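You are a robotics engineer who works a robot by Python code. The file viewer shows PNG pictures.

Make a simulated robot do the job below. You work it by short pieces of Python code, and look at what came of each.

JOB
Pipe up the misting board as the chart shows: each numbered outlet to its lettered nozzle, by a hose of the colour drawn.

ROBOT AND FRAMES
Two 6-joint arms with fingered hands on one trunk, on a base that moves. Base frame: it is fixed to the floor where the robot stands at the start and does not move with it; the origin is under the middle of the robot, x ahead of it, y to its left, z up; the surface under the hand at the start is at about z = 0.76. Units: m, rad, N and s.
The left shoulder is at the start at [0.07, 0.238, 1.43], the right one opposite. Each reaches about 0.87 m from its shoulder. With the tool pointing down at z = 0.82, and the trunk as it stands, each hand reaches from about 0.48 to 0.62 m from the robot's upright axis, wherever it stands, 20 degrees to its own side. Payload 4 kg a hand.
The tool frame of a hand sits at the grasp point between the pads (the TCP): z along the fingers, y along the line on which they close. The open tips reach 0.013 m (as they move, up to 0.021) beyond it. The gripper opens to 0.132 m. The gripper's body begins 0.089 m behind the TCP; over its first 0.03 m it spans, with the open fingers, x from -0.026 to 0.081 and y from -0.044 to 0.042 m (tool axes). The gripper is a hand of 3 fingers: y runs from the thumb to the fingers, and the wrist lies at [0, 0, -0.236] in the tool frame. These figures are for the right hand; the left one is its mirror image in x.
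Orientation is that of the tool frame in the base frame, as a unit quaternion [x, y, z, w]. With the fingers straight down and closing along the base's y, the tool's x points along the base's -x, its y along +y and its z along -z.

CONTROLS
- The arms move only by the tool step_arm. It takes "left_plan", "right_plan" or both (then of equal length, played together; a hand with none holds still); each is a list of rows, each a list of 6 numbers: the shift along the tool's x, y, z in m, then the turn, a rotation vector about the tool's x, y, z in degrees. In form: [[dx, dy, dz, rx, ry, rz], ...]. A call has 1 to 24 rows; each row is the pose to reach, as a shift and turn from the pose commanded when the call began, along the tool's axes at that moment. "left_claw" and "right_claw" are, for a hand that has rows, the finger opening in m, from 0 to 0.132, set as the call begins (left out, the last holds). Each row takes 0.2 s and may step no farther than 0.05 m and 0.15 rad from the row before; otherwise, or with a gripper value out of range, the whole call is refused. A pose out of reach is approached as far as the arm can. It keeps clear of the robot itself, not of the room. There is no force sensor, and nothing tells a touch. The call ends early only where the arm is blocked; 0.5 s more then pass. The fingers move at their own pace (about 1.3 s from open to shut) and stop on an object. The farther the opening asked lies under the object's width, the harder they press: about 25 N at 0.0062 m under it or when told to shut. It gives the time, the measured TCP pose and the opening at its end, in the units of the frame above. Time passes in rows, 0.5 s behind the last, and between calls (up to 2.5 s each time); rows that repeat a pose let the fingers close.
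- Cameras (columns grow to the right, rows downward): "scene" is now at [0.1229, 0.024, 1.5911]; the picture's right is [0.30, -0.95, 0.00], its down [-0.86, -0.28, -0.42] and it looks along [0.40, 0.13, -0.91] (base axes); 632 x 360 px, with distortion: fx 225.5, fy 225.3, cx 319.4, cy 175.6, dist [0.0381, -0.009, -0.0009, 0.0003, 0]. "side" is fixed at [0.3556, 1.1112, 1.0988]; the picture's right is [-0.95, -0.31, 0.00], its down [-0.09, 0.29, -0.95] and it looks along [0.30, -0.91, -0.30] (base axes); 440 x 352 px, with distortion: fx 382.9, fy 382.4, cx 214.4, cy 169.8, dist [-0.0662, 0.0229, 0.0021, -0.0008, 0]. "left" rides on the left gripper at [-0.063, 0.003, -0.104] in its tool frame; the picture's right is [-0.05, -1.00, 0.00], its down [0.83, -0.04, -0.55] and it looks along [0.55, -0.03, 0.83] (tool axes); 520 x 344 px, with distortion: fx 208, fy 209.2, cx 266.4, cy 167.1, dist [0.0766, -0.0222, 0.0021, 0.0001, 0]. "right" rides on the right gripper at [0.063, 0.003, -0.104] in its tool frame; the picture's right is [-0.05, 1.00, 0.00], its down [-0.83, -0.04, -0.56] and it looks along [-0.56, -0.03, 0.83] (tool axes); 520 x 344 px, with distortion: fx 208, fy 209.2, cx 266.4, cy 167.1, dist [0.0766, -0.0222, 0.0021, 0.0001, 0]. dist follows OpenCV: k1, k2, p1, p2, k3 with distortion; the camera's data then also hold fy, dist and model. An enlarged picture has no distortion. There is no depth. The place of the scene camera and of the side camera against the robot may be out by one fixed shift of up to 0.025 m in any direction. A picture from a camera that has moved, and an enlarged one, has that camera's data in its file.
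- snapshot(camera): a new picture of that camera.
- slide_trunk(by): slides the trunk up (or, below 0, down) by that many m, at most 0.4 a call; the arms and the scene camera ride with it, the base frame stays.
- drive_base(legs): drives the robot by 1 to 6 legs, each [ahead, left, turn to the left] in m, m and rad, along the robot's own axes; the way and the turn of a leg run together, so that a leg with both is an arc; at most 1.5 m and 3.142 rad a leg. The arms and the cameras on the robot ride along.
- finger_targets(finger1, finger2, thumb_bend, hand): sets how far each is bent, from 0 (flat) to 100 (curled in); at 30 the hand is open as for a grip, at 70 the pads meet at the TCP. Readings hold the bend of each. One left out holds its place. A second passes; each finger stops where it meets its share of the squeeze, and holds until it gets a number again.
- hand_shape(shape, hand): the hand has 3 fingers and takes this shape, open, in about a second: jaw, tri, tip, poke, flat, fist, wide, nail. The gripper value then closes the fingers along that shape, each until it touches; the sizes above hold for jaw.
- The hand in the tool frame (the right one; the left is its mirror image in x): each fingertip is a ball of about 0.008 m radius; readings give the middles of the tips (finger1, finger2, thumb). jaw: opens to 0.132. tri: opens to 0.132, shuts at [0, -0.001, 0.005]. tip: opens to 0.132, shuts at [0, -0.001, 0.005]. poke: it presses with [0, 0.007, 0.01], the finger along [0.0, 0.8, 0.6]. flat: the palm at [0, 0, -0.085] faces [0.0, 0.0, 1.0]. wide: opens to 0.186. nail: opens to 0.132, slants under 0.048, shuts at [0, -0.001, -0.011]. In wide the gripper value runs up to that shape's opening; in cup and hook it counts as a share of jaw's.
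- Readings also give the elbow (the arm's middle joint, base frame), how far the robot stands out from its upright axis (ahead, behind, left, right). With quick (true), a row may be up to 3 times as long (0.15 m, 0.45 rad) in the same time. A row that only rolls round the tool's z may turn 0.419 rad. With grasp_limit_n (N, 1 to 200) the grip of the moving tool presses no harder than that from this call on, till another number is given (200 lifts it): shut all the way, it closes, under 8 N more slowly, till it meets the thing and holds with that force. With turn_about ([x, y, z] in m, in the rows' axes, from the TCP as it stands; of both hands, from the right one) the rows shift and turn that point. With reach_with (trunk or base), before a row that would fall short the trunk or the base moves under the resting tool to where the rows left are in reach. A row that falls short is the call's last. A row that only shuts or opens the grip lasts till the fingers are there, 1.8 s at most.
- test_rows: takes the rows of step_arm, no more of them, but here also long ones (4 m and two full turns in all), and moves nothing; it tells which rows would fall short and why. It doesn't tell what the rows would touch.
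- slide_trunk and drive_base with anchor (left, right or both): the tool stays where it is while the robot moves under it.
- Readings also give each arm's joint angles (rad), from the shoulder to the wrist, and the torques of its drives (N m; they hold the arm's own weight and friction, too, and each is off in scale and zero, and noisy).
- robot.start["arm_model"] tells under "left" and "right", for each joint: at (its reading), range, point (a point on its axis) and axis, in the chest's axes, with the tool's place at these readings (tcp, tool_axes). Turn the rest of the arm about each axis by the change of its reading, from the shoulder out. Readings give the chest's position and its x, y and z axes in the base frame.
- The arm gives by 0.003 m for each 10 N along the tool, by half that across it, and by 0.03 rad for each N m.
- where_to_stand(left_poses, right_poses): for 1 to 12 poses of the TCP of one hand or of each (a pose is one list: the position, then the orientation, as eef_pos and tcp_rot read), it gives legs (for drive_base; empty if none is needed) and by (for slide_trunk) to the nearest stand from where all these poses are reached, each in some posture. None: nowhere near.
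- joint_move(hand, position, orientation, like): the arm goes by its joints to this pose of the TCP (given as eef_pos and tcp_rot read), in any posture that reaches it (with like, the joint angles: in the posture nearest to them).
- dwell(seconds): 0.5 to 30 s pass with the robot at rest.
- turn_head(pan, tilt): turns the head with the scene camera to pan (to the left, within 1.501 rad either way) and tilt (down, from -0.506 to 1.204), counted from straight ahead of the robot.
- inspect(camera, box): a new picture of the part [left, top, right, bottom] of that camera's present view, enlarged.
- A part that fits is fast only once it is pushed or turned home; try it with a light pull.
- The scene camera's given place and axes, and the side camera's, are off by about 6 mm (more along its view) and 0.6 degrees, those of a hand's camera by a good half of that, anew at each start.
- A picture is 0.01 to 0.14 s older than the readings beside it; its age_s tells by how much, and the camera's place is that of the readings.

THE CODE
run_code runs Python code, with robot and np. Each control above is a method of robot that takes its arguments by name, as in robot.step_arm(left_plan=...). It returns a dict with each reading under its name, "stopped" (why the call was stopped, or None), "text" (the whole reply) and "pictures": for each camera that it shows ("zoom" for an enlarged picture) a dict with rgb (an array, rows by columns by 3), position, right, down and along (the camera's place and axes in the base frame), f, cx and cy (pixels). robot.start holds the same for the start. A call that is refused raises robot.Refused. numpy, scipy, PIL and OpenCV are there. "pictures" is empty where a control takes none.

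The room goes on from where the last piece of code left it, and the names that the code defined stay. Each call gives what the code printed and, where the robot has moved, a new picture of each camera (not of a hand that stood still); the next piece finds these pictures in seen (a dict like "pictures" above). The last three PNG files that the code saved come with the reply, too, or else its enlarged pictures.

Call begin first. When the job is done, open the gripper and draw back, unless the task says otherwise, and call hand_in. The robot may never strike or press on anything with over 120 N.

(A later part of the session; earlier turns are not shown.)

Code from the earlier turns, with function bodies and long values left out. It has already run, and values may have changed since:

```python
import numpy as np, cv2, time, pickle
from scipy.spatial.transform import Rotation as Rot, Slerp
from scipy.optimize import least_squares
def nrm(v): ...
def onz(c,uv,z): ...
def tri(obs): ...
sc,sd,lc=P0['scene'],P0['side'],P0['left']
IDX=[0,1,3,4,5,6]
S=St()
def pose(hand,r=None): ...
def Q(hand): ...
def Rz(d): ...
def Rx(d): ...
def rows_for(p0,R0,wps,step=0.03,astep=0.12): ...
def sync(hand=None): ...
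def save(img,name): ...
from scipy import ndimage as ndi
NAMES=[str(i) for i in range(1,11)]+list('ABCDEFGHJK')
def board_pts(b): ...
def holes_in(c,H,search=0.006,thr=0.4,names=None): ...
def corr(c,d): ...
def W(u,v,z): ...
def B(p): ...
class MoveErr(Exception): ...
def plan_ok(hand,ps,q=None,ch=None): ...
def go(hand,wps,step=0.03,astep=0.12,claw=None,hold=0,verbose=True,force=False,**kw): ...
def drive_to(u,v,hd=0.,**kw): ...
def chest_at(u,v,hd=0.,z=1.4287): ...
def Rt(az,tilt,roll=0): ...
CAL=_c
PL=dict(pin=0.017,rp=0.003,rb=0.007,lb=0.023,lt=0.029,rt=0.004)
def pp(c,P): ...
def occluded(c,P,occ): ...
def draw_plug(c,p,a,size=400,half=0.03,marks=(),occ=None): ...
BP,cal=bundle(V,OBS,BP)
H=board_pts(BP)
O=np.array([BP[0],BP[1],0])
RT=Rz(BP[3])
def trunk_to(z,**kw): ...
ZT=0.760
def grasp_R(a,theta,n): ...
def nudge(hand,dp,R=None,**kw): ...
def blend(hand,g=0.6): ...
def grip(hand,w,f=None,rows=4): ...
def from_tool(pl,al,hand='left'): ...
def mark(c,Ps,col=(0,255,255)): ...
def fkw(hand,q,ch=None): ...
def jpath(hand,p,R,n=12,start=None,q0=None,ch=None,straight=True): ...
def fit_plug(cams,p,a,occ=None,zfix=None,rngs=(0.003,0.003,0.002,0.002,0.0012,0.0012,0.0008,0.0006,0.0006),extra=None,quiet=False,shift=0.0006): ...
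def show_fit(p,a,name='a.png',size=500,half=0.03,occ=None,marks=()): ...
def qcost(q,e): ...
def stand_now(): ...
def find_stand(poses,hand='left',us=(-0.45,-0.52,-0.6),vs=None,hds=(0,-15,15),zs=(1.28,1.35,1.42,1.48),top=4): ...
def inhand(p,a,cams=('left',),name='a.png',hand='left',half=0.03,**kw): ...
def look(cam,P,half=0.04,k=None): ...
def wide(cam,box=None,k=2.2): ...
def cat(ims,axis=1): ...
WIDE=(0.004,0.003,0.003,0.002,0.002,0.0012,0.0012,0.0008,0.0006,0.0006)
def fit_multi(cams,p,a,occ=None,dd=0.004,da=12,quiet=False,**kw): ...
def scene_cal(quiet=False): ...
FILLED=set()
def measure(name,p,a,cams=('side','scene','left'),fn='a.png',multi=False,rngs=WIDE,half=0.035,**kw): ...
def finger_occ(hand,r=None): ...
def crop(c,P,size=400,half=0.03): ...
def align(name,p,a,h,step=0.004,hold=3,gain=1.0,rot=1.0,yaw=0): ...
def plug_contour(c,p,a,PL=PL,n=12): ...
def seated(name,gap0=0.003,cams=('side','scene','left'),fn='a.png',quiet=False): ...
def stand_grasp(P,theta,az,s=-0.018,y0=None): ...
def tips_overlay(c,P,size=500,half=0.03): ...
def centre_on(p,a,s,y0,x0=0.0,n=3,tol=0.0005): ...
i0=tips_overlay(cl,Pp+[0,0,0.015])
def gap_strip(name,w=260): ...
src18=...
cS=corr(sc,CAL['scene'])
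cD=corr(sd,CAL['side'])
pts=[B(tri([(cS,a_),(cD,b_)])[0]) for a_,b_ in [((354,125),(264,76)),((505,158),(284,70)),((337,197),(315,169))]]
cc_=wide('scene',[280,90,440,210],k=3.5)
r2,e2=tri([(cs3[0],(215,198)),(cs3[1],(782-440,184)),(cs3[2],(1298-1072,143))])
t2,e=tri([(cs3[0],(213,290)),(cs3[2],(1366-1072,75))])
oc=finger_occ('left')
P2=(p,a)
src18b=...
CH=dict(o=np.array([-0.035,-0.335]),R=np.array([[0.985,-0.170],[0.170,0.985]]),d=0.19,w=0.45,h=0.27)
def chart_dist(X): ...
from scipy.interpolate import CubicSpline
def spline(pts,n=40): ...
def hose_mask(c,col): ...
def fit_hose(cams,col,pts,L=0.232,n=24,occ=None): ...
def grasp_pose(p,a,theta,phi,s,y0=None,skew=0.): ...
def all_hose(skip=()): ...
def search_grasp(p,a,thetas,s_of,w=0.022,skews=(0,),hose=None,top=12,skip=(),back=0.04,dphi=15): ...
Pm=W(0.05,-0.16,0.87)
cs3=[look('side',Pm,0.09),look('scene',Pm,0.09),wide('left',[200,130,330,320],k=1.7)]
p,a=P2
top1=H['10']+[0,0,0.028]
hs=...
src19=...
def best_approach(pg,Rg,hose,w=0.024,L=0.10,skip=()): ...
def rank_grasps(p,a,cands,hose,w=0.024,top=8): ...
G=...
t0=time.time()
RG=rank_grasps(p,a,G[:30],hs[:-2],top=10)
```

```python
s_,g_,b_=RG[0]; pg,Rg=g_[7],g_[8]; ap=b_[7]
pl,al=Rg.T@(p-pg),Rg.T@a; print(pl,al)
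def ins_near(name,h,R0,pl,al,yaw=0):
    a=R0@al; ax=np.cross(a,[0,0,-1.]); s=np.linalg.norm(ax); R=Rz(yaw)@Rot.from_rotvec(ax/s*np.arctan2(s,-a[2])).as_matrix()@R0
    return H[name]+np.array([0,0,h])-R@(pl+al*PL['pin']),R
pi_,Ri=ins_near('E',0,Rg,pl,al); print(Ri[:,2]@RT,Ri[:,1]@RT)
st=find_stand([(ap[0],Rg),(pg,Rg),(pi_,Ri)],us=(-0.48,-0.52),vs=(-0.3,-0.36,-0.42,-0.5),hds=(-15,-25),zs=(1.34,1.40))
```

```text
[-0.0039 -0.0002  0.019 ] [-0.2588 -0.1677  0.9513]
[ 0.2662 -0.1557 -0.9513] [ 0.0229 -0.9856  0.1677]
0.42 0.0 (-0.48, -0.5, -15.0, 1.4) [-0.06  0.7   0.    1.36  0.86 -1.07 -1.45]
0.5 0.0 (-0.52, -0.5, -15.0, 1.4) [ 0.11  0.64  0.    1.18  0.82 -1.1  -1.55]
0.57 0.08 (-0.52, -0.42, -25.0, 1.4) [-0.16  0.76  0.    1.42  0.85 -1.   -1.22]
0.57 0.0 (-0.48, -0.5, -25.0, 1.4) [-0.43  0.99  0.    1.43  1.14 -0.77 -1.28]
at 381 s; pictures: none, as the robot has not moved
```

```python
src20=r'''
def ride_clear(st,n=8):
    """least clearance of both hands while the base goes to the stand st (turn first, then shift)"""
    u,v,hd,z=st; u0,v0,h0,z0=stand_now(); c0,R0=chest_at(u0,v0,h0,z0); out=[1,1]; hp=all_hose()
    ua=min(u0,-0.5) if abs(hd-h0)>1.2 and u0>-0.48 else u0; zt=max(z,z0)
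    way=[(ua,v0,h0+(hd-h0)*t,zt) for t in np.linspace(0,1,n)]+[(ua+(u-ua)*t,v0+(v-v0)*t,hd,zt) for t in np.linspace(0,1,2*n)]+[(u,v,hd,z)]
    for h in('left','right'):
        p,R=pose(h); sp=hand_spheres(max(0.0,S.r[h+'_width']),h)
        for s in way:
            c1,R1=chest_at(*s); M=R1@R0.T; p1=c1+M@(p-c0)
            out[0]=min(out[0],clearance(p1,M@R,sp=sp)[0]); out[1]=min(out[1],hose_clear(p1,M@R,hp,sp=sp))
    return out
def goto_stand(st,minc=0.015):
    c,hc=ride_clear(st)
    if c<minc or hc<0.003: raise MoveErr(f'ride clearance {c:.3f} hoses {hc:.3f}')
    u,v,hd,z=st; u0,v0,h0,z0=stand_now()
    if z>z0+0.005: trunk_to(z)
    if abs(hd-h0)>1.2 and u0>-0.48: drive_to(-0.5,v0,h0)
    if abs(hd-h0)>1.2 or abs(u-u0)>0.008 or abs(v-v0)>0.008: drive_to(u,v,hd)
    if z<z0-0.005: trunk_to(z)
def path_clear(wps,w=None,hand='left',skip=(),hskip=(),shape='jaw'):
    if isinstance(wps,tuple): wps=[wps]
    w=max(0.,S.r[hand+'_width']) if w is None else w; sp=hand_spheres(w,hand,shape); hp=all_hose(hskip)
    ps=rows_for(*S.cmd[hand],wps,0.01,0.08)
    return min(clearance(p,R,sp=sp,skip=skip)[0] for p,R in ps),min(hose_clear(p,R,hp,sp=sp) for p,R in ps)
def sgo(wps,minc=0.003,minh=-0.002,hand='left',hskip=(),skip=(),**kw):
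    c,hc=path_clear(wps,kw.get('claw') or None,hand,skip,hskip,S.r[hand+'_shape'])
    if c<minc or hc<minh: raise MoveErr(f'path clearance {c*1000:.1f} hoses {hc*1000:.1f}')
    return go(hand,wps,**kw)
'''
open('lib20.py','w').write(src20); exec(src20)
HOSES['10']=hs
p0,R0=S.cmd['left']; sgo((W(-0.06,-0.14,0.985),Rt(180,-18)))
print(ride_clear((-0.48,-0.5,-15,1.40)))
goto_stand((-0.48,-0.5,-15,1.40))
wps=jpath('left',ap[0]+[0,0,0.03],Rg)+[(ap[0],Rg),(pg-Rg[:,2]*0.03,Rg)]
print(path_clear(wps,0.024)); sgo(wps,claw=0.024,step=0.02,hold=2)
oc=finger_occ('left'); p,a=P2
p,a=fit_multi([look('left',p,0.03),look('side',p,0.03)],p,a,occ=oc,dd=0.002,da=6,shift=0.001); show_fit(p,a,occ=oc,half=0.045)
```

```text
left B [-0.063  -0.1405  0.9831] err mm [-3.  -0.5 -1.9] deg [-0.32 -0.14 -0.01] w 0.028 q [-0.17  0.27  0.    2.24  0.25 -1.74 -1.4 ]
[np.float64(0.0768425982353044), np.float64(0.10613853341237406)]
base B [-0.5001 -0.4134] hd 0.43
base B [-0.4836 -0.5023] hd -14.41
(np.float64(0.011890395382177694), np.float64(0.0054105278523175395))
left B [ 0.0424 -0.1901  0.8285] err mm [ 1.4  0.3 -1.9] deg [-0.26 -0.36  0.02] w 0.0241 q [ 0.08  0.22  0.    1.42 -0.27 -1.55 -1.35]
score 6.02 plug B [ 0.0404 -0.1656  0.787 ] axis [-0.204  0.612 -0.764] inl [(48, 64), (58, 67)] shift [[-0.6, 0.6]]
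at 391 s; pictures: scene, right, left, side, a.png
```

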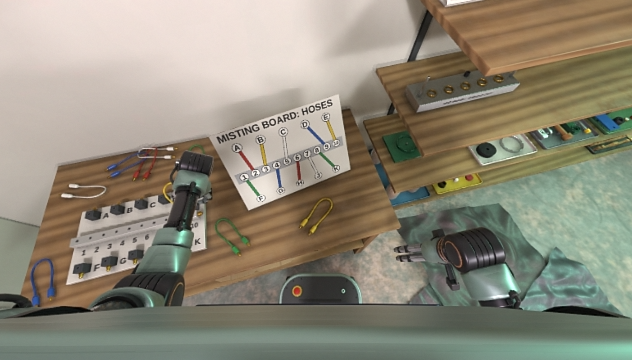

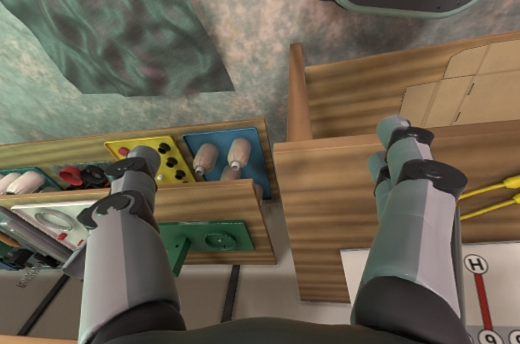

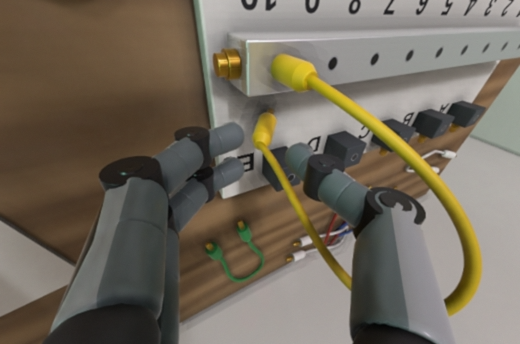

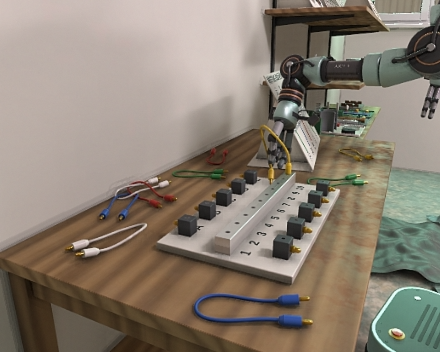

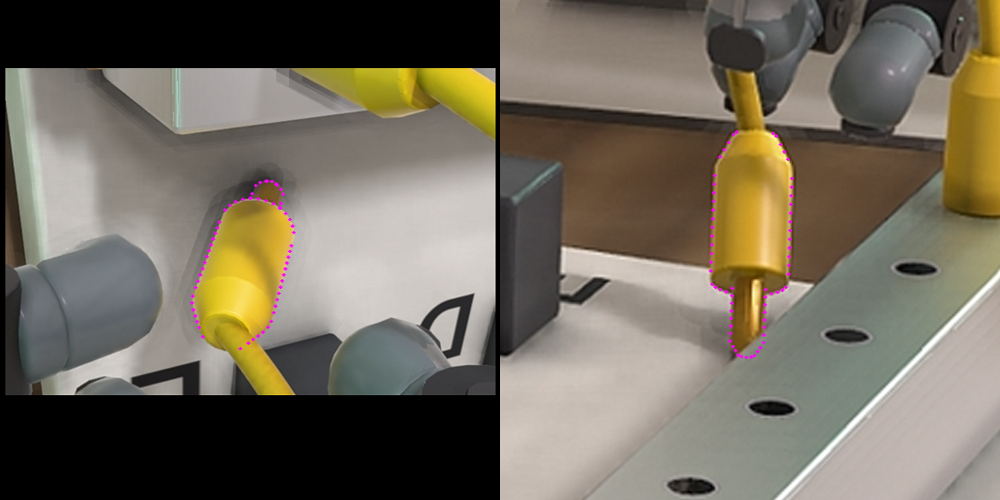

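```python
def grab(p,a,Rg,s=-0.0155,y0=0.002,f=5,w=None,fn='a.png',check=True):
    pg=p+a*s-Rg@np.array([0,y0,0.0045]); blend('left',0.7)
    go('left',(pg,Rg),step=0.006,hold=3,claw=w,verbose=False)
    oc=finger_occ('left'); cl=look('left',p-a*0.008,0.03)
    if check:
        # the picture gives the offset across the view; the depth stays as measured before
        d0=(p-cl['position'])@nrm(p-cl['position']); v=nrm(p-cl['position']); a_=a.copy()
        p,a=fit_plug([cl],p,a,occ=oc,rngs=WIDE,extra=lambda P,A:np.r_[((P-cl['position'])@v-d0)/0.0007,(A-a_)/0.1])
    i0=draw_plug(cl,p,a,500,occ=oc); pm,Rm=pose('left'); off=Rm.T@(p+a*s-pm)-np.array([0,y0,0.0045]); print('off',np.round(off*1000,1))
    if np.linalg.norm(off)>0.0012: nudge('left',Rm@off,step=0.003,hold=3,verbose=False)
    grip('left',0,f=f,rows=9)
    i1=crop(look('left',p-a*0.008,0.03),p-a*0.006,500); save(cat([i0,i1]),fn); return p,a
p,a=grab(p,a,Rg,fn='b.png')
nudge('left',[0,0,0.012],step=0.004,hold=2)
p,a=inhand(p+[0,0,0.012],a,cams=('left','side'),shift=0.001)
```

```text
plug B [ 0.0411 -0.1661  0.787 ] axis [-0.233  0.611 -0.756] inl [(55, 68)] shift []
off [ 1.6 -0.1  1.7]
grip 0.0046 [68.0, 70.0, 68.0] [[-12.6, 11.0, 5.4], [11.6, 6.7, 5.1], [-0.3, -10.9, 4.2]]
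left B [ 0.045  -0.1749  0.814 ] err mm [ 0.  -0.3 -0.3] deg [-0.04  0.24  0.04] w 0.0046 q [ 0.1   0.25  0.    1.34 -0.24 -1.49 -1.35]
plug B [ 0.0417 -0.1672  0.7988] axis [-0.123  0.598 -0.792] inl [(28, 43), (44, 51)] shift [[-0.7, -0.0]]
tool p [-4.3  0.4 16.8] a [-0.1814 -0.1527  0.9715] theta 13.7 z at x=0: -6.2
tips s [-11.2 -15.2 -11.3] r [13.7 14.1 13.2]
at 398 s; pictures: scene, left, side, b.png, a.png
```

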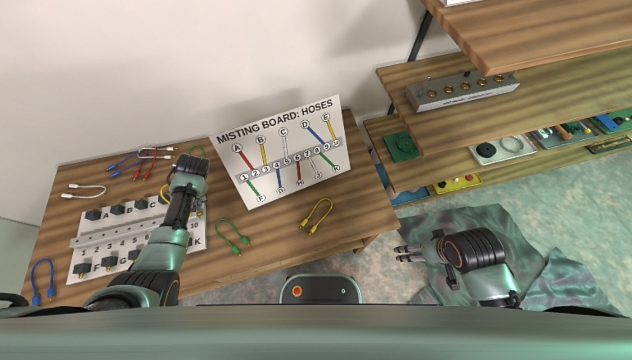

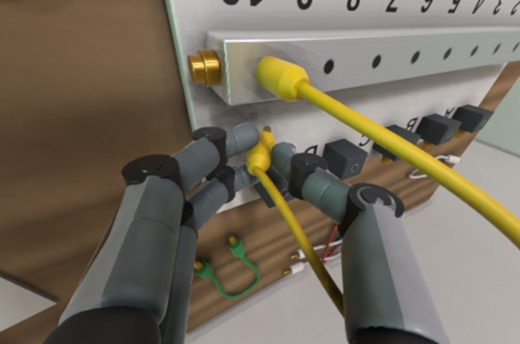

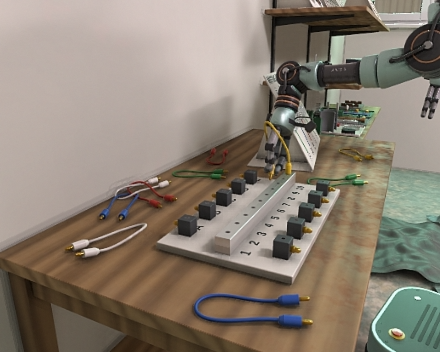

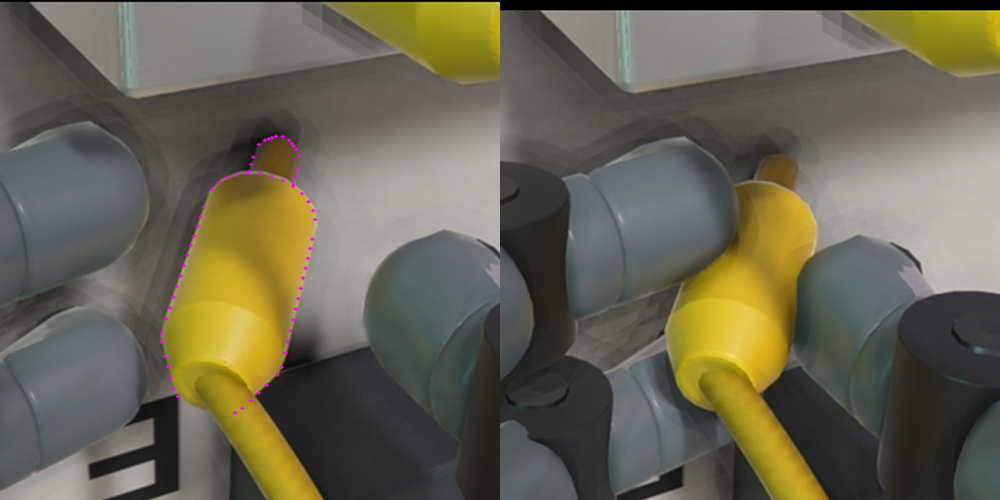

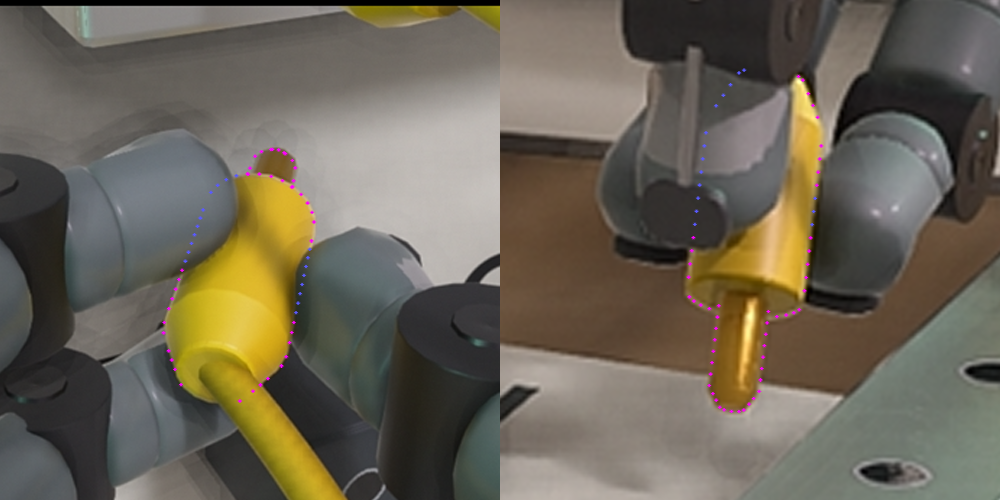

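```python
pi_,Ri=ins_near('E',0.008,S.cmd['left'][1],S.pl,S.al)
p0,R0=S.cmd['left']; mid=(np.r_[p0[:2],pi_[2]+0.005],Ri)
print(path_clear([mid,(pi_,Ri)],hskip=('10',)),plan_ok('left',rows_for(p0,R0,[mid,(pi_,Ri)])))
sgo([mid,(pi_,Ri)],hskip=('10',),step=0.008,astep=0.06,hold=3)
scene_cal()
p,a=from_tool(S.pl,S.al); p,a,e=measure('E',p,a,multi=True,fn='b.png')
p,a=align('E',p,a,0.002); p,a,e=measure('E',p,a)
```

```text
(np.float64(0.01208101918147408), 1.0) (5.377932803069193e-13, 0.5267542849284923, np.float64(0.18353350247519495), array([ 0.0441,  0.6797,  0.    ,  1.2929,  0.8348, -1.2039, -1.5047]))
left B [ 0.0891 -0.149   0.8459] err mm [-0.  -0.   0.7] deg [-0.09 -0.15  0.06] w 0.0043 q [ 0.03  0.68  0.    1.31  0.83 -1.2  -1.49]
holes ['3', '4', '5', '6', '7', '8', '9', 'B', 'C', 'D', 'G', 'H', 'J', 'K'] rms 0.05 d [ 3.6 -7.8  7.2] [ 0.16 -0.17  0.19]
score 6.77 plug B [ 0.088  -0.153   0.8279] axis [ 0.018  0.002 -1.   ] inl [(38, 46), (10, 12), (31, 45)] shift [[-0.0, -0.0], [-0.0, -0.1]]
tip-hole mm [ 0.21 -0.98  7.83] tilt 1.0 holes [4, 4, 1]
plug B [ 0.088  -0.1522  0.8218] axis [ 0.002 -0.01  -1.   ] inl [(37, 43), (13, 14), (38, 45)] shift [[-0.0, -0.0], [-0.1, 0.1]]
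tip-hole mm [ 0.01 -0.3   1.64] tilt 0.6 holes [5, 3, 1]
at 403 s; pictures: scene, left, side, b.png, a.png
```

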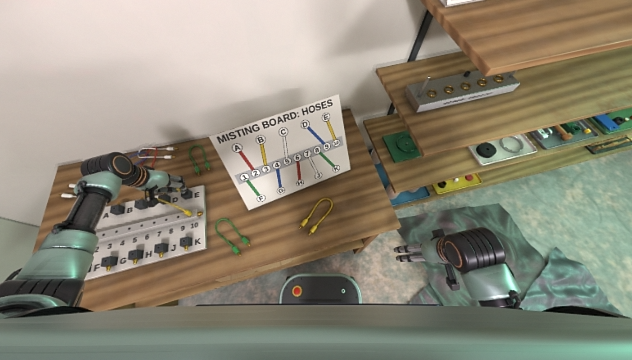

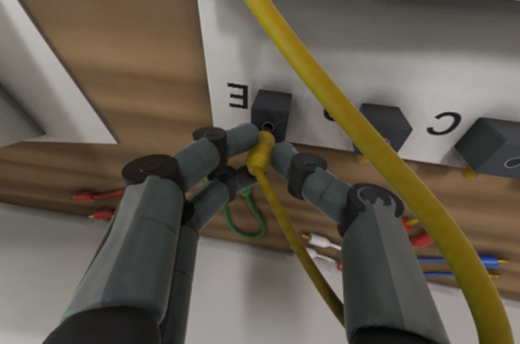

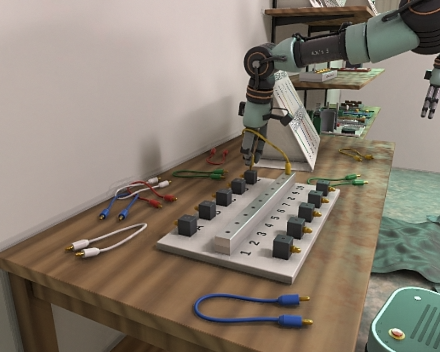

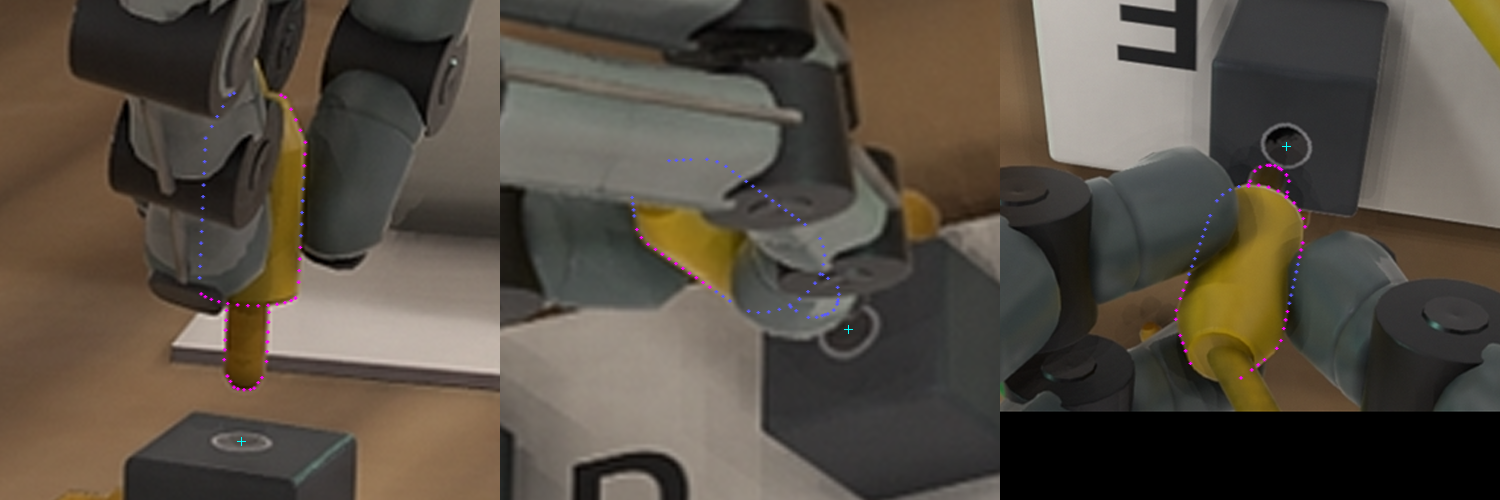

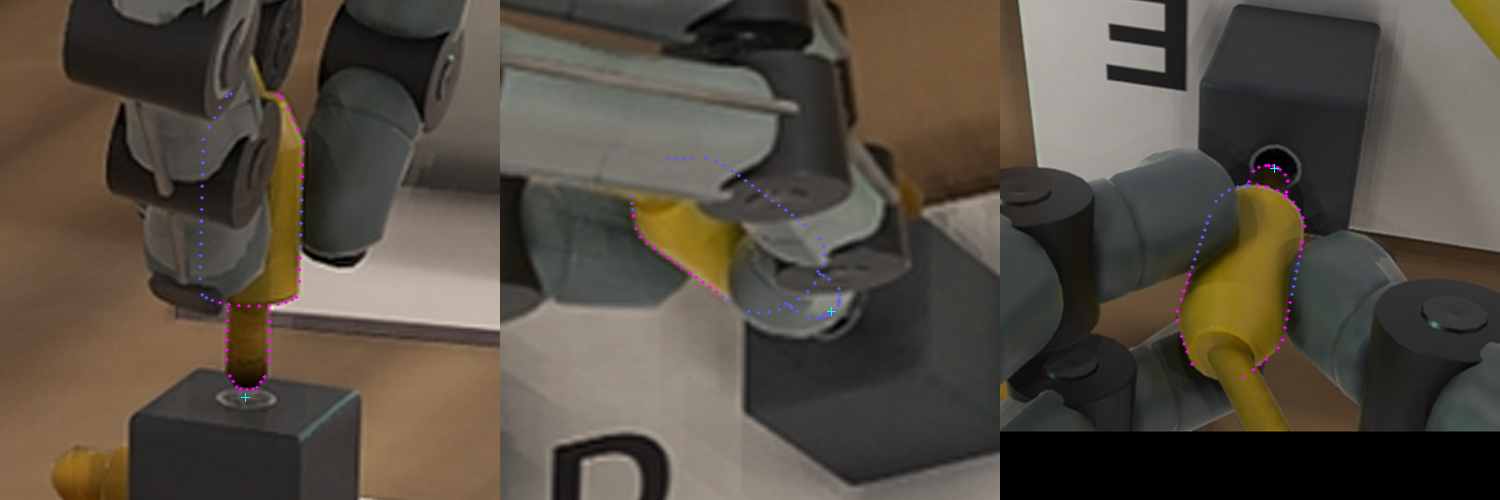

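```python
src21=r'''
def gap_strip(name,w=260,c=None):
    P=H[name]+[0,0,0.004]; c=c or look('side',P,0.03); im=crop(c,P,w,0.013); u=pp(c,P)[0]; s=w/(2*0.013*c['f']/((P-c['position'])@c['along']))
    e1=nrm((c['position']-P)*[1,1,0])
    for g in range(0,11,2):
        q=(pp(c,H[name]+e1*0.007+[0,0,g*0.001])[0]-u)*s+w/2
        cv2.line(im,(int(q[0])-5,int(q[1])),(int(q[0])+5,int(q[1])),(0,255,255),1); cv2.putText(im,str(g),(int(q[0])+38,int(q[1])+4),0,0.35,(0,255,255))
    return im
def jac(hand='left'):
    q=Q(hand); p0,_=fkw(hand,q); J=np.zeros((3,7))
    for i in IDX:
        d=q.copy(); d[i]+=1e-4; J[:,i]=(fkw(hand,d)[0]-p0)/1e-4
    return J
def tau(): return np.array(S.r['left_joint torques'],float)
def force(t0):
    """force the arm puts on the world (board axes) since the torques t0"""
    J=jac()[:,[0,1,3,4,5]]; return np.linalg.lstsq(J.T,(tau()-t0)[[0,1,3,4,5]],rcond=None)[0]@RT
def errz(): return (pose('left')[0]-S.cmd['left'][0])[2]
def tipsmm(): return np.round(np.array(S.r['left_fingertips'])*1000,1).tolist()
def press(name,total,steps,fmax=24,show_=True,stop_drop=None):
    t0=tau(); z0=pose('left')[0][2]; ims=[]; log=[]
    for k in range(steps):
        nudge('left',[0,0,-total/steps],step=0.0012,hold=2,verbose=False); F=force(t0); dz=(z0-pose('left')[0][2])*1000
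        log.append((dz,-F[2])); print('  down %.1f mm  F'%dz,np.round(F,1),tipsmm())
        if show_: ims.append(gap_strip(name,200))
        if -F[2]>fmax: break
    return ims
'''
open('lib21.py','w').write(src21); exec(src21)
nudge('left',-e*[1,1,0],hold=1,verbose=False)
ims=press('E',0.0105,3); FILLED.add('E')
g,p,a=seated('E',0.006,cams=('side','left'),fn='b.png'); save(cat(ims),'a.png')
```

```text
down 0.9 mm  F [ 0.2 -0.3 -0.9] [[-12.6, 11.0, 5.4], [11.8, 6.7, 4.8], [-0.3, -10.9, 4.2]]
  down 5.4 mm  F [-2.3 -0.5 -1.5] [[-12.6, 11.0, 5.4], [11.2, 6.6, 4.1], [-0.3, -10.9, 4.2]]
  down 8.8 mm  F [ 0.9 -0.9 -4.8] [[-11.8, 11.4, 5.6], [11.2, 6.6, 4.1], [0.0, -11.5, 3.4]]
E gap mm 7.48 axis [ 0.023 -0.014 -1.   ] xy [-0.7  0.8] [(21, 29), (23, 35)]
at 407 s; pictures: scene, left, side, b.png, a.png
```

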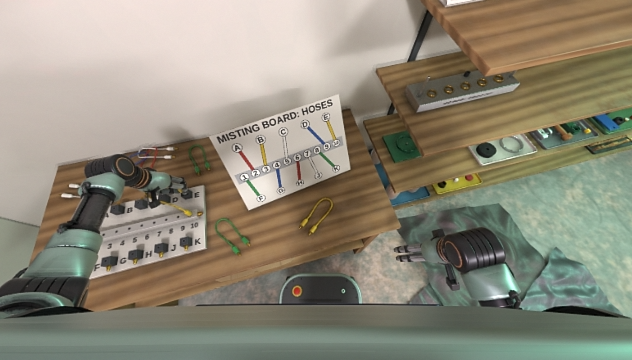

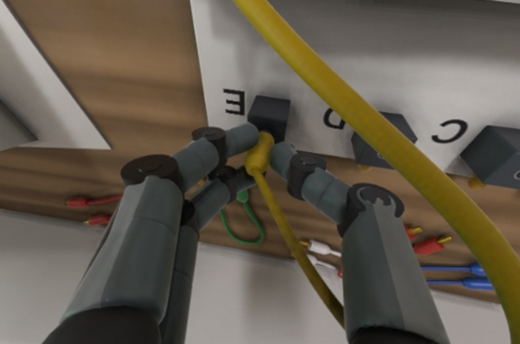

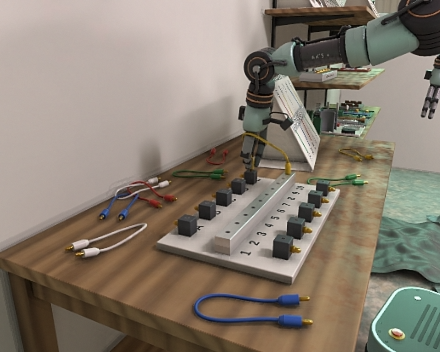

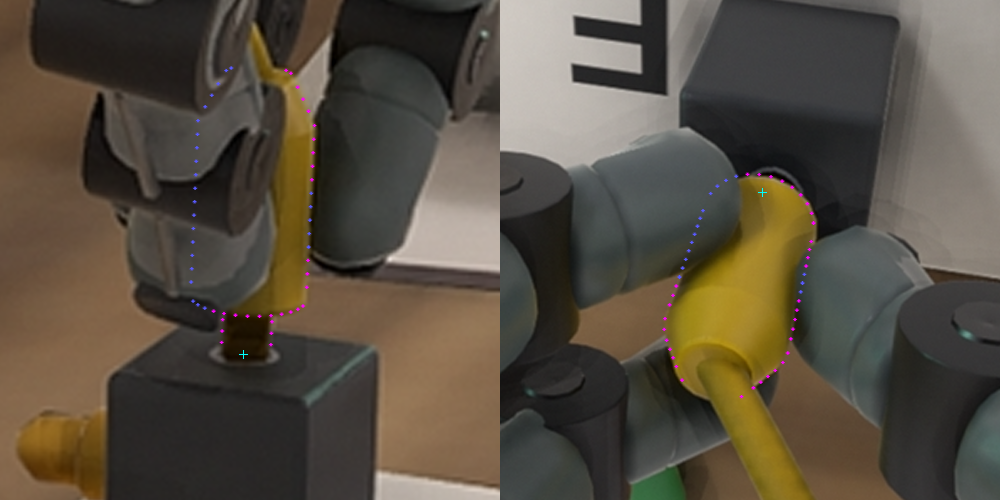

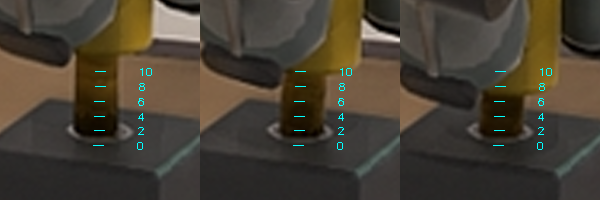

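```python
pm,Rm=pose('left')
for d in(0.005,0.0075,0.010,0.012): print(d,clearance(pm-[0,0,d],Rm,w=0.006,skip=('E',)))
grip('left',0,f=14,rows=4)
ims=press('E',0.0175,7,fmax=19)
save(cat([cat(ims[:4]),cat(ims[4:])],0) if len(ims)>4 else cat(ims),'a.png'); print(errz())
```

```text
0.005 (np.float64(0.0033309868392767906), 14)
0.0075 (np.float64(0.0008309868392768439), 14)
0.01 (np.float64(-0.0016690131607232138), 14)
0.012 (np.float64(-0.0036690131607232156), 14)
grip 0.0035 [68.0, 73.0, 69.0] [[-11.8, 11.4, 5.6], [12.3, 3.4, 3.0], [-0.3, -9.6, 3.1]]
  down -0.5 mm  F [-0.6  0.6 -2.1] [[-11.8, 11.4, 5.6], [12.3, 3.4, 3.0], [-0.3, -9.6, 3.1]]
  down 1.4 mm  F [ 0.2 -1.4 -5.2] [[-11.8, 11.4, 5.6], [12.3, 3.4, 3.0], [-0.3, -9.6, 3.1]]
  down 2.4 mm  F [ 1.2 -1.8 -8.5] [[-11.8, 11.4, 5.6], [12.0, 1.8, 2.9], [-0.3, -9.6, 3.1]]
  down 2.0 mm  F [  1.5  -1.2 -11.1] [[-11.8, 11.4, 5.6], [12.0, 1.8, 2.9], [-0.3, -9.6, 3.1]]
  down 6.9 mm  F [  3.2  -1.6 -10.5] [[-11.8, 11.4, 5.6], [12.0, 1.8, 2.9], [-0.3, -9.6, 3.1]]
  down 6.9 mm  F [  0.4  -1.7 -11.2] [[-11.8, 11.4, 5.6], [12.0, 1.8, 2.9], [0.1, -7.9, 3.2]]
  down 7.1 mm  F [  1.1  -1.6 -15.5] [[-11.8, 11.4, 5.6], [12.0, 1.8, 2.9], [0.1, -7.9, 3.2]]
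0.010559878437616188
at 416 s; pictures: scene, left, side, a.png
```

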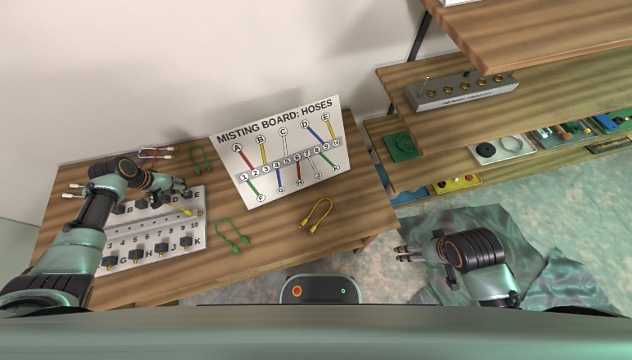

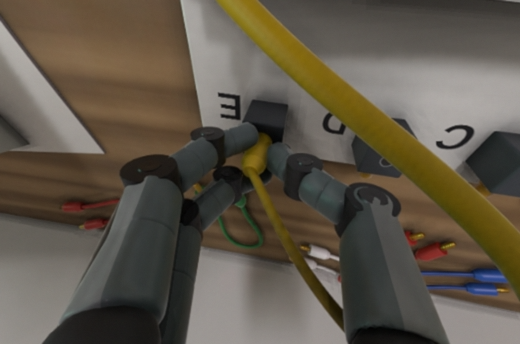

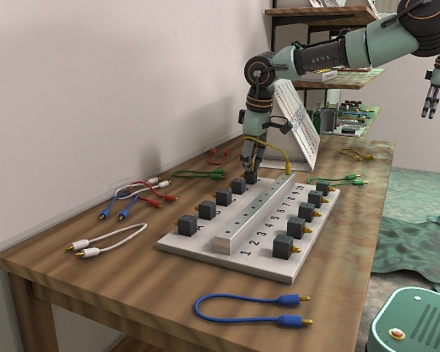

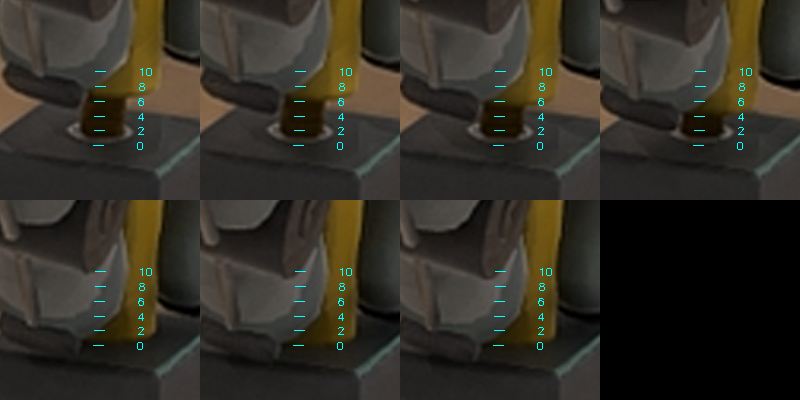

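```python
def unload(extra=0.0):
    nudge('left',[0,0,max(0,errz())+extra],step=0.003,hold=1,verbose=False)
unload(0.001); grip('left',0.024); sync('left')
p0,R0=S.cmd['left']
go('left',[(p0+[0,0,0.02],R0),(p0+RT@np.array([-0.01,0,0.08]),R0),(p0+RT@np.array([-0.05,-0.01,0.16]),R0)],step=0.012,hold=4)
for n in('E','10'): seated(n,0.0005,cams=('side','scene'),fn=None)
Pm=W(0.045,-0.16,0.86); cs3=[look('side',Pm,0.09),look('scene',Pm,0.09),look('left',Pm,0.09)]
save(cat([c['rgb'] for c in cs3]),'a.png'); save(cat([gap_strip('E'),gap_strip('10')]),'b.png')
```

```text
grip 0.0245 [63.0, 63.0, 63.0] [[-11.5, 19.9, 4.9], [11.6, 19.6, 5.2], [0.3, -21.9, 4.0]]
left B [ 0.0385 -0.1584  0.9853] err mm [ 0.6 -0.2  2.7] deg [ 0.14 -0.01 -0.33] w 0.0246 q [-0.36  1.31  0.    1.85  1.27 -1.07 -1.02]
E gap mm -4.25 axis [-0.007  0.117 -0.993] xy [-0.2 -0.7] [(13, 31), (4, 33)]
10 gap mm 2.3 axis [ 0.147  0.031 -0.989] xy [-0.9 -0.2] [(9, 49), (0, 53)]
at 423 s; pictures: scene, left, side, a.png, b.png
```

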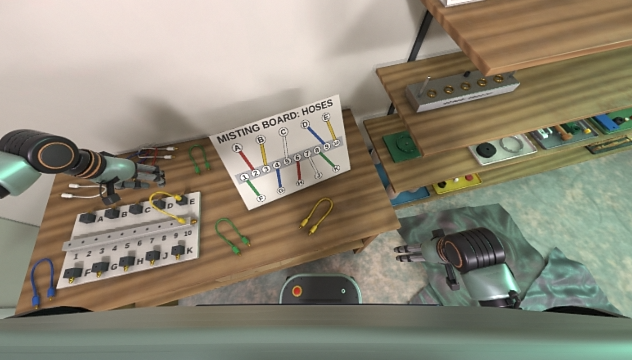

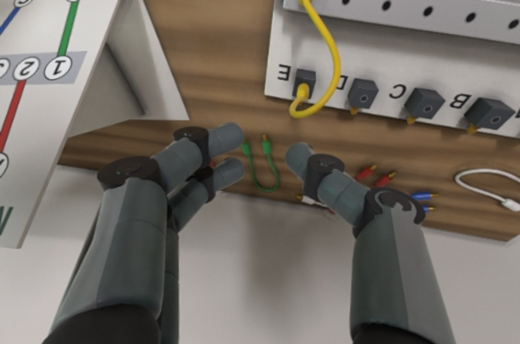

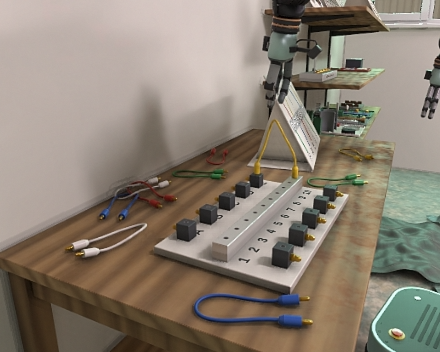

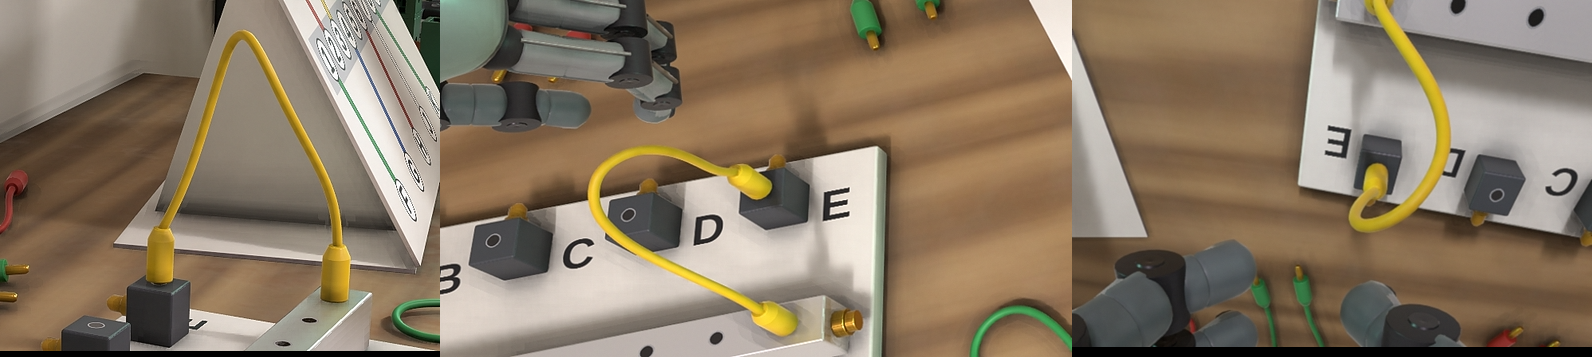

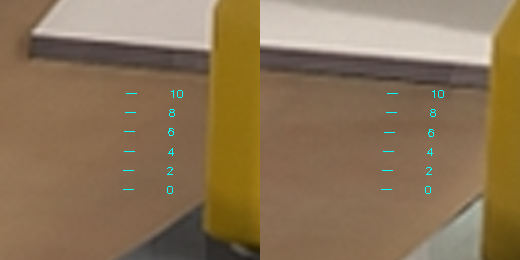

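```python
src22=r'''
def set_board(b):
    """new pose of the board; the table frame (O, RT) stays"""
    global H,BB,BOX,BO,BR
    BB=np.array(b,float); H=board_pts(BB); BO=np.array([BB[0],BB[1],0]); BR=Rz(BB[3])
def locate_board(cams,b0,search=(0.008,0.003),thr=0.6):
    b=np.array(b0,float)
    for se in search:
        Hh=board_pts(b); obs=[(c,holes_in(c,Hh,se,thr=thr,names=[n for n in NAMES if n not in FILLED])) for c in cams]
        def f(x):
            bb=b.copy(); bb[[0,1,3]]=x; Hh=board_pts(bb)
            e=np.concatenate([(Hh[n]-v[2])[:2] for c,o in obs for n,v in o.items()])/0.0005
            return np.sign(e)*np.sqrt(np.log1p(e*e))
        s=least_squares(f,b[[0,1,3]],x_scale=[1e-3,1e-3,0.3]); b[[0,1,3]]=s.x
    Hh=board_pts(b)
    print('board shift',np.round(B([b[0],b[1],0])[:2]*1000,1),'turn',round(b[3]-BP[3],2),[(len(o),np.round(np.mean([(v[2]-Hh[n])@RT for n,v in o.items()],0)[:2]*1000,1).tolist() if o else None) for c,o in obs])
    return b
def world_dist(X,skip=()):
    off=np.maximum(-0.235-X[:,0],X[:,1]-0.36); d=np.minimum(np.where(off>0,np.hypot(np.maximum(X[:,2]-ZT,0),off),X[:,2]-ZT),0.335-X[:,0])
    Xw=X@RT.T+O; Y=(Xw-BO)@BR
    for c,h in BOX:
        q=np.abs(Y-c)-h; d=np.minimum(d,np.linalg.norm(np.maximum(q,0),axis=1)+np.minimum(q.max(1),0))
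    for n in FILLED:
        if n in skip: continue
        q=Xw-H[n]; d=np.minimum(d,np.hypot(np.hypot(q[:,0],q[:,1]),np.maximum(q[:,2]-0.022,0))-0.007)
    return np.minimum(d,chart_dist(X))
'''
open('lib22.py','w').write(src22); exec(src22); set_board(BP)
cs_=wide('side',[160,165,340,262],k=4.5); save(cs_['rgb'],'a.png')
cD=corr(sd,CAL['side'])
for n,uv in [('A',(187,222)),('F',(284,246)),('1',(222,240)),('K',(329,189))]: print(n,B(onz(cD,uv,0.806))-B(H[n]))
```

```text
A [-0.0089  0.0157 -0.0001]
F [-0.0083  0.0234 -0.0001]
1 [-0.0035  0.0287 -0.0001]
K [-0.0216  0.0431 -0.0001]
at 423 s; pictures: a.png
```

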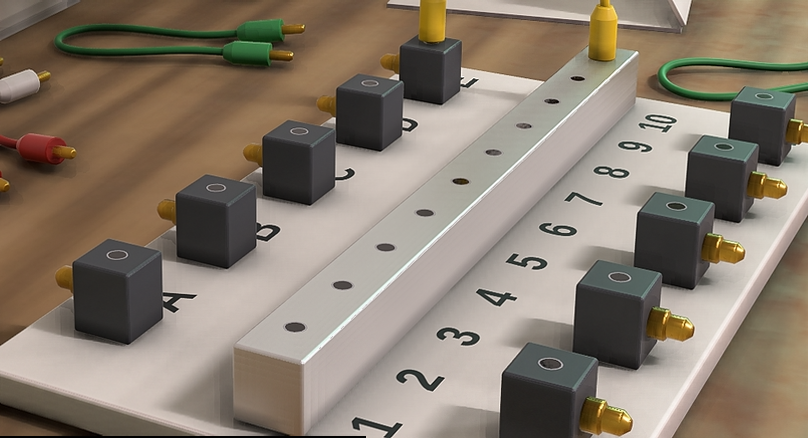

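```python
pts={'A':(117,255),'B':(215,187),'C':(299,131),'1':(295,327),'5':(461,181),'9':(578,78),'F':(549,364),'K':(763,96)}
Pw={n:onz(cs_,uv,BP[2]) for n,uv in pts.items()}
def f(x):
    b=BP.copy(); b[[0,1,3]]=x; Hh=board_pts(b); return np.concatenate([(Hh[n]-Pw[n])[:2] for n in pts])*1000
s=least_squares(f,BP[[0,1,3]],x_scale=[1e-3,1e-3,0.3]); b=BP.copy(); b[[0,1,3]]=s.x; print(np.round(s.fun,1))
b=locate_board([cs_],b)
set_board(b); cc=scene_cal(); cl=wide('left',[240,0,520,140],k=2.5)
b=locate_board([cs_,cl],b); set_board(b)
for n in('E','10'): seated(n,0.0005,cams=('side','scene'),fn=None)
save(cat([gap_strip('E'),gap_strip('10')]),'b.png')
Pm=W(0.03,-0.14,0.86); cs3=[look('side',Pm,0.09),look('scene',Pm,0.09),look('left',Pm,0.09)]
def arch(n1,n2,col,cams,mid=None):
    A=H[n1]+[0,0,0.028]; Z=H[n2]+[0,0,0.028]; m=(A+Z)/2+[0,0,0.095] if mid is None else mid
    return fit_hose(cams,col,[A,A*0.8+m*0.2+[0,0,0.01],m,Z*0.7+m*0.3,Z],occ=finger_occ('left'))
HOSES['10']=arch('10','E','yellow',cs3); print(B(HOSES['10'][::6])); save(cat([mark(c,HOSES['10'][::2]) for c in cs3]),'a.png')
```

```text
[ 0.2 -0.3 -0.4  0.3  0.1 -0.1  0.2 -0.1  0.3  0.2  0.3  0.5 -0.3 -0.5 -0.4 -0. ]
board shift [-14.2  20.2] turn -2.69 [(15, [0.0, -0.0])]
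holes ['1', '2', '3', '4', '5', '6', '7', '8', '9', 'A', 'B', 'C', 'D', 'F', 'G', 'H', 'J', 'K'] rms 0.03 d [ 3.5 -7.9  7. ] [ 0.14 -0.15  0.2 ]
board shift [-14.1  20.3] turn -2.64 [(15, [-0.1, -0.1]), (7, [0.2, 0.6])]
E gap mm 1.83 axis [ 0.008  0.015 -1.   ] xy [-0.1 -0.3] [(49, 49), (48, 49)]
10 gap mm 0.04 axis [-0.006  0.015 -1.   ] xy [-0.1 -0. ] [(36, 36), (38, 38)]
[[-0.022  -0.1505  0.8341]
 [-0.0171 -0.145   0.8641]
 [-0.0077 -0.1315  0.8905]
 [ 0.0042 -0.1216  0.9174]
 [ 0.0251 -0.1294  0.9363]
 [ 0.0416 -0.145   0.9175]
 [ 0.0487 -0.1442  0.8874]
 [ 0.0568 -0.1396  0.8577]]
at 423 s; pictures: b.png, a.png
```

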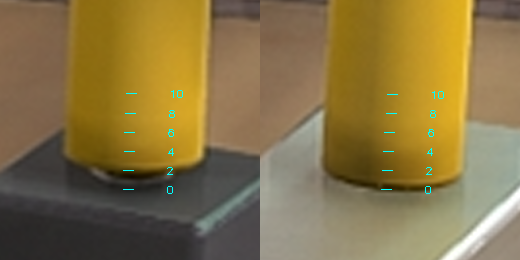

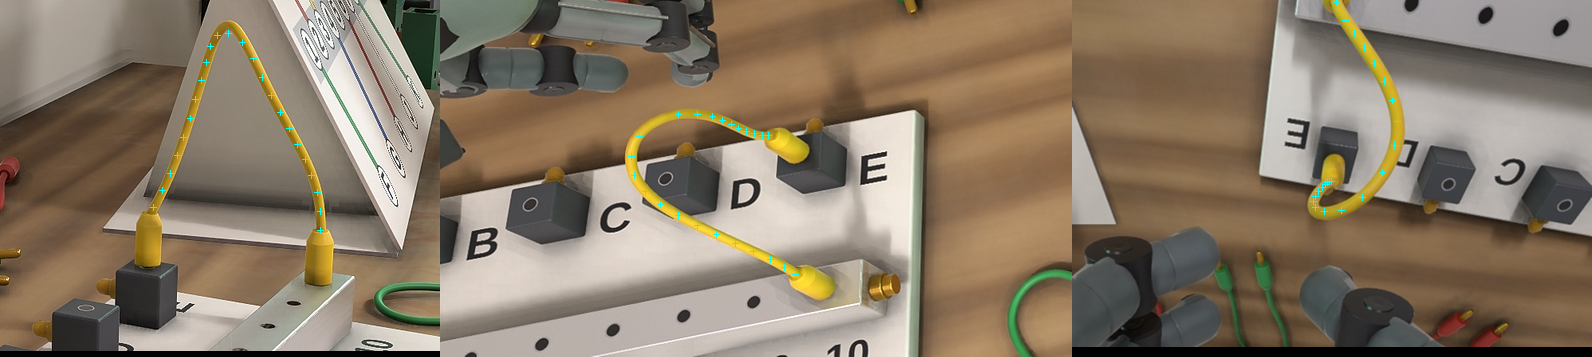

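```python
src23=r'''
def bdir(az): return BR@np.array([np.cos(np.radians(az)),np.sin(np.radians(az)),0])
def press_plan(name,gap,az,theta=-8,s=-0.018,L=0.055,up=0.012):
    """az: side on which the hand camera is and from which the hand comes (0 = from the back)"""
    pg,Rg=stand_grasp(H[name]+[0,0,gap],theta,az+BB[3]-BP[3],s=s,y0=0.002); d=bdir(az)
    return pg,Rg,[(pg+d*L+[0,0,0.13],Rg),(pg+d*L+[0,0,up+0.005],Rg),(pg+d*0.015+[0,0,up],Rg)]
def centre_seated(name,gap,s=-0.018,y0=0.002,n=2,cams=('left',)):
    for i in range(n+1):
        S.hole=H[name]; oc=finger_occ('left'); cl=look('left',H[name]+[0,0,0.015],0.03); p=H[name]+[0,0,gap]; dn=np.array([0,0,-1.])
        z0=p[2]; p,a=fit_plug([cl],p,dn,occ=oc,rngs=WIDE,quiet=True,extra=lambda P,A:np.r_[(P[2]-z0)/0.0006,A[:2]/0.03]); S.hole=None
        pm,Rm=pose('left'); off=Rm.T@(p+a*s-pm)-np.array([0,y0,0.0045]); print('  off',np.round(off*1000,1),S.inl)
        if np.linalg.norm(off[:2])<0.0008 and abs(off[2])<0.0015 or i==n: break
        nudge('left',Rm@np.clip(off,-0.005,0.005),step=0.003,hold=2,verbose=False)
    return draw_plug(cl,p,a,400,occ=oc)
def unload(extra=0.0):
    nudge('left',[0,0,max(0,errz())+extra],step=0.003,hold=1,verbose=False)
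def guarded(wps,step=0.006,seg=0.018,fmax=5.0):
    """move in short pieces; stop and go back if the arm feels a pull"""
    if isinstance(wps,tuple): wps=[wps]
    ps=rows_for(*S.cmd['left'],wps,seg,0.15); t0=None; prev=S.cmd['left']; worst=0; e0=pose('left')[0]-prev[0]
    for k,w in enumerate(ps):
        go('left',w,step=step,astep=0.06,verbose=False); e=pose('left')[0]-S.cmd['left'][0]-e0; worst=max(worst,np.linalg.norm(e))
        if np.linalg.norm(e)>fmax/1000:
            go('left',prev,step=step,verbose=False); raise MoveErr(f'pull felt: lag {np.round(e@RT*1000,1)} at piece {k}')
        prev=w
    return worst
'''
open('lib23.py','w').write(src23); exec(src23)
pg,Rg,apw=press_plan('E',0.0018,0,theta=-8,s=-0.019)
st=find_stand([apw[0],apw[1],(pg,Rg)],us=(-0.47,),vs=(-0.36,-0.42),hds=(0,),zs=(1.34,1.40))
print(ride_clear((-0.47,-0.40,0,1.40)))
goto_stand((-0.47,-0.40,0,1.40))
wps=jpath('left',*apw[0])+apw[1:]
print(path_clear(wps,0.034),path_clear(wps+[(pg,Rg)],0.034,skip=('E',)))
```

```text
0.0 0.0 (-0.484, -0.502, -14.4, 1.399) [ 0.3   0.53  0.    1.02  0.51 -1.54  1.5 ]
1.07 0.67 (-0.47, -0.42, 0.0, 1.4) [ 0.54  0.08  0.    0.88  0.06 -1.56  1.47]
1.49 0.96 (-0.47, -0.36, 0.0, 1.4) [ 0.53 -0.03  0.    0.89 -0.03 -1.57  1.54]
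2.07 1.62 (-0.47, -0.42, 0.0, 1.34) [ 0.5   0.09  0.    1.13  0.07 -1.77  1.48]
[np.float64(0.11002875606494346), np.float64(0.031633102290246094)]
base B [-0.4659 -0.4024] hd 0.03
(np.float64(0.010669722853296985), np.float64(0.012978401845936566)) (np.float64(0.012891132646823615), np.float64(0.006366271093139258))
at 426 s; pictures: scene, right, left, side
```

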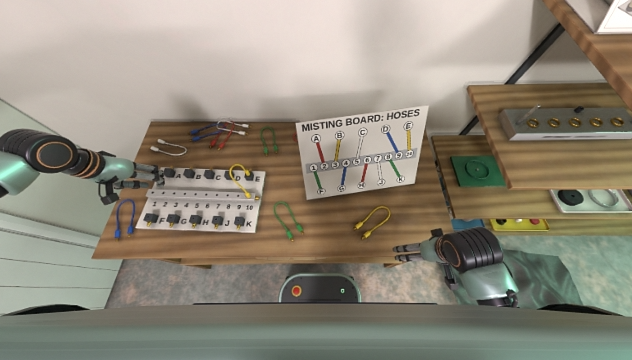

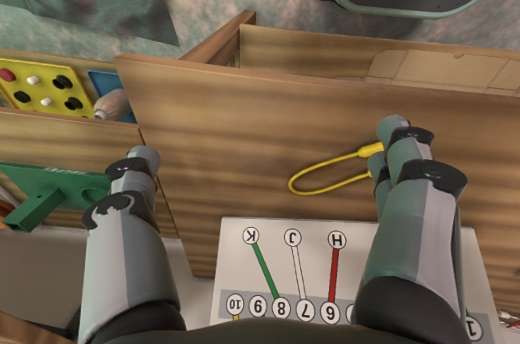

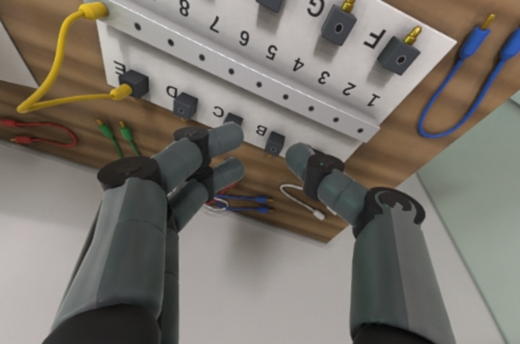

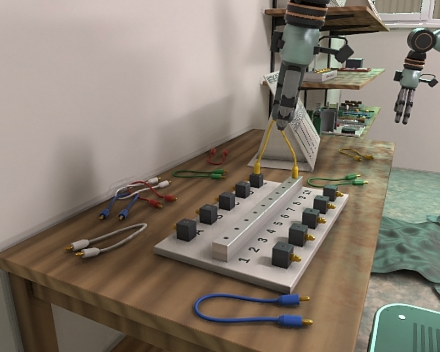

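```python
trunk_to(1.44)
pg,Rg,apw=press_plan('E',0.0018,0,theta=-6,s=-0.019); apw[0]=(apw[0][0]-[0,0,0.02],Rg)
w0=(W(0.12,-0.05,0.99),Rt(-30,10))
wps=jpath('left',*w0)+[(apw[0][0]+RT@np.array([0,0.03,0]),Rg)]+apw[1:]
print(path_clear(wps+[(pg,Rg)],0.034,skip=('E',)),plan_ok('left',rows_for(*S.cmd['left'],wps+[(pg,Rg)])))
sgo(wps,claw=0.034,step=0.02,hold=1); blend('left',0.7)
go('left',(pg,Rg),step=0.005,hold=2,claw=0.026)
i0=centre_seated('E',0.0018,s=-0.019)
grip('left',0,f=14,rows=7)
ims=press('E',0.012,4,fmax=14); save(cat([i0]+ims),'a.png')
```

```text
chest z 1.4391
(np.float64(0.013278396713210884), np.float64(0.0027493229760051628)) (0.014983805747410416, 3.122502256758253e-16, np.float64(0.30448057418759655), array([ 0.911 ,  0.0433,  0.    ,  0.0349,  0.0208, -1.1056,  1.4798]))
Traceback (most recent call last):
  File "code92", line 6, in <module>
    sgo(wps,claw=0.034,step=0.02,hold=1); blend('left',0.7)
    ~~~^^^^^^^^^^^^^^^^^^^^^^^^^^^^^^^^^
MoveErr: left unreachable err 0.0115 margin 0.000 jump 0.31 q [ 0.9383  0.0418  0.      0.0349  0.0185 -1.1205  1.482 ]
at 427 s; pictures: scene, right, left, side
```

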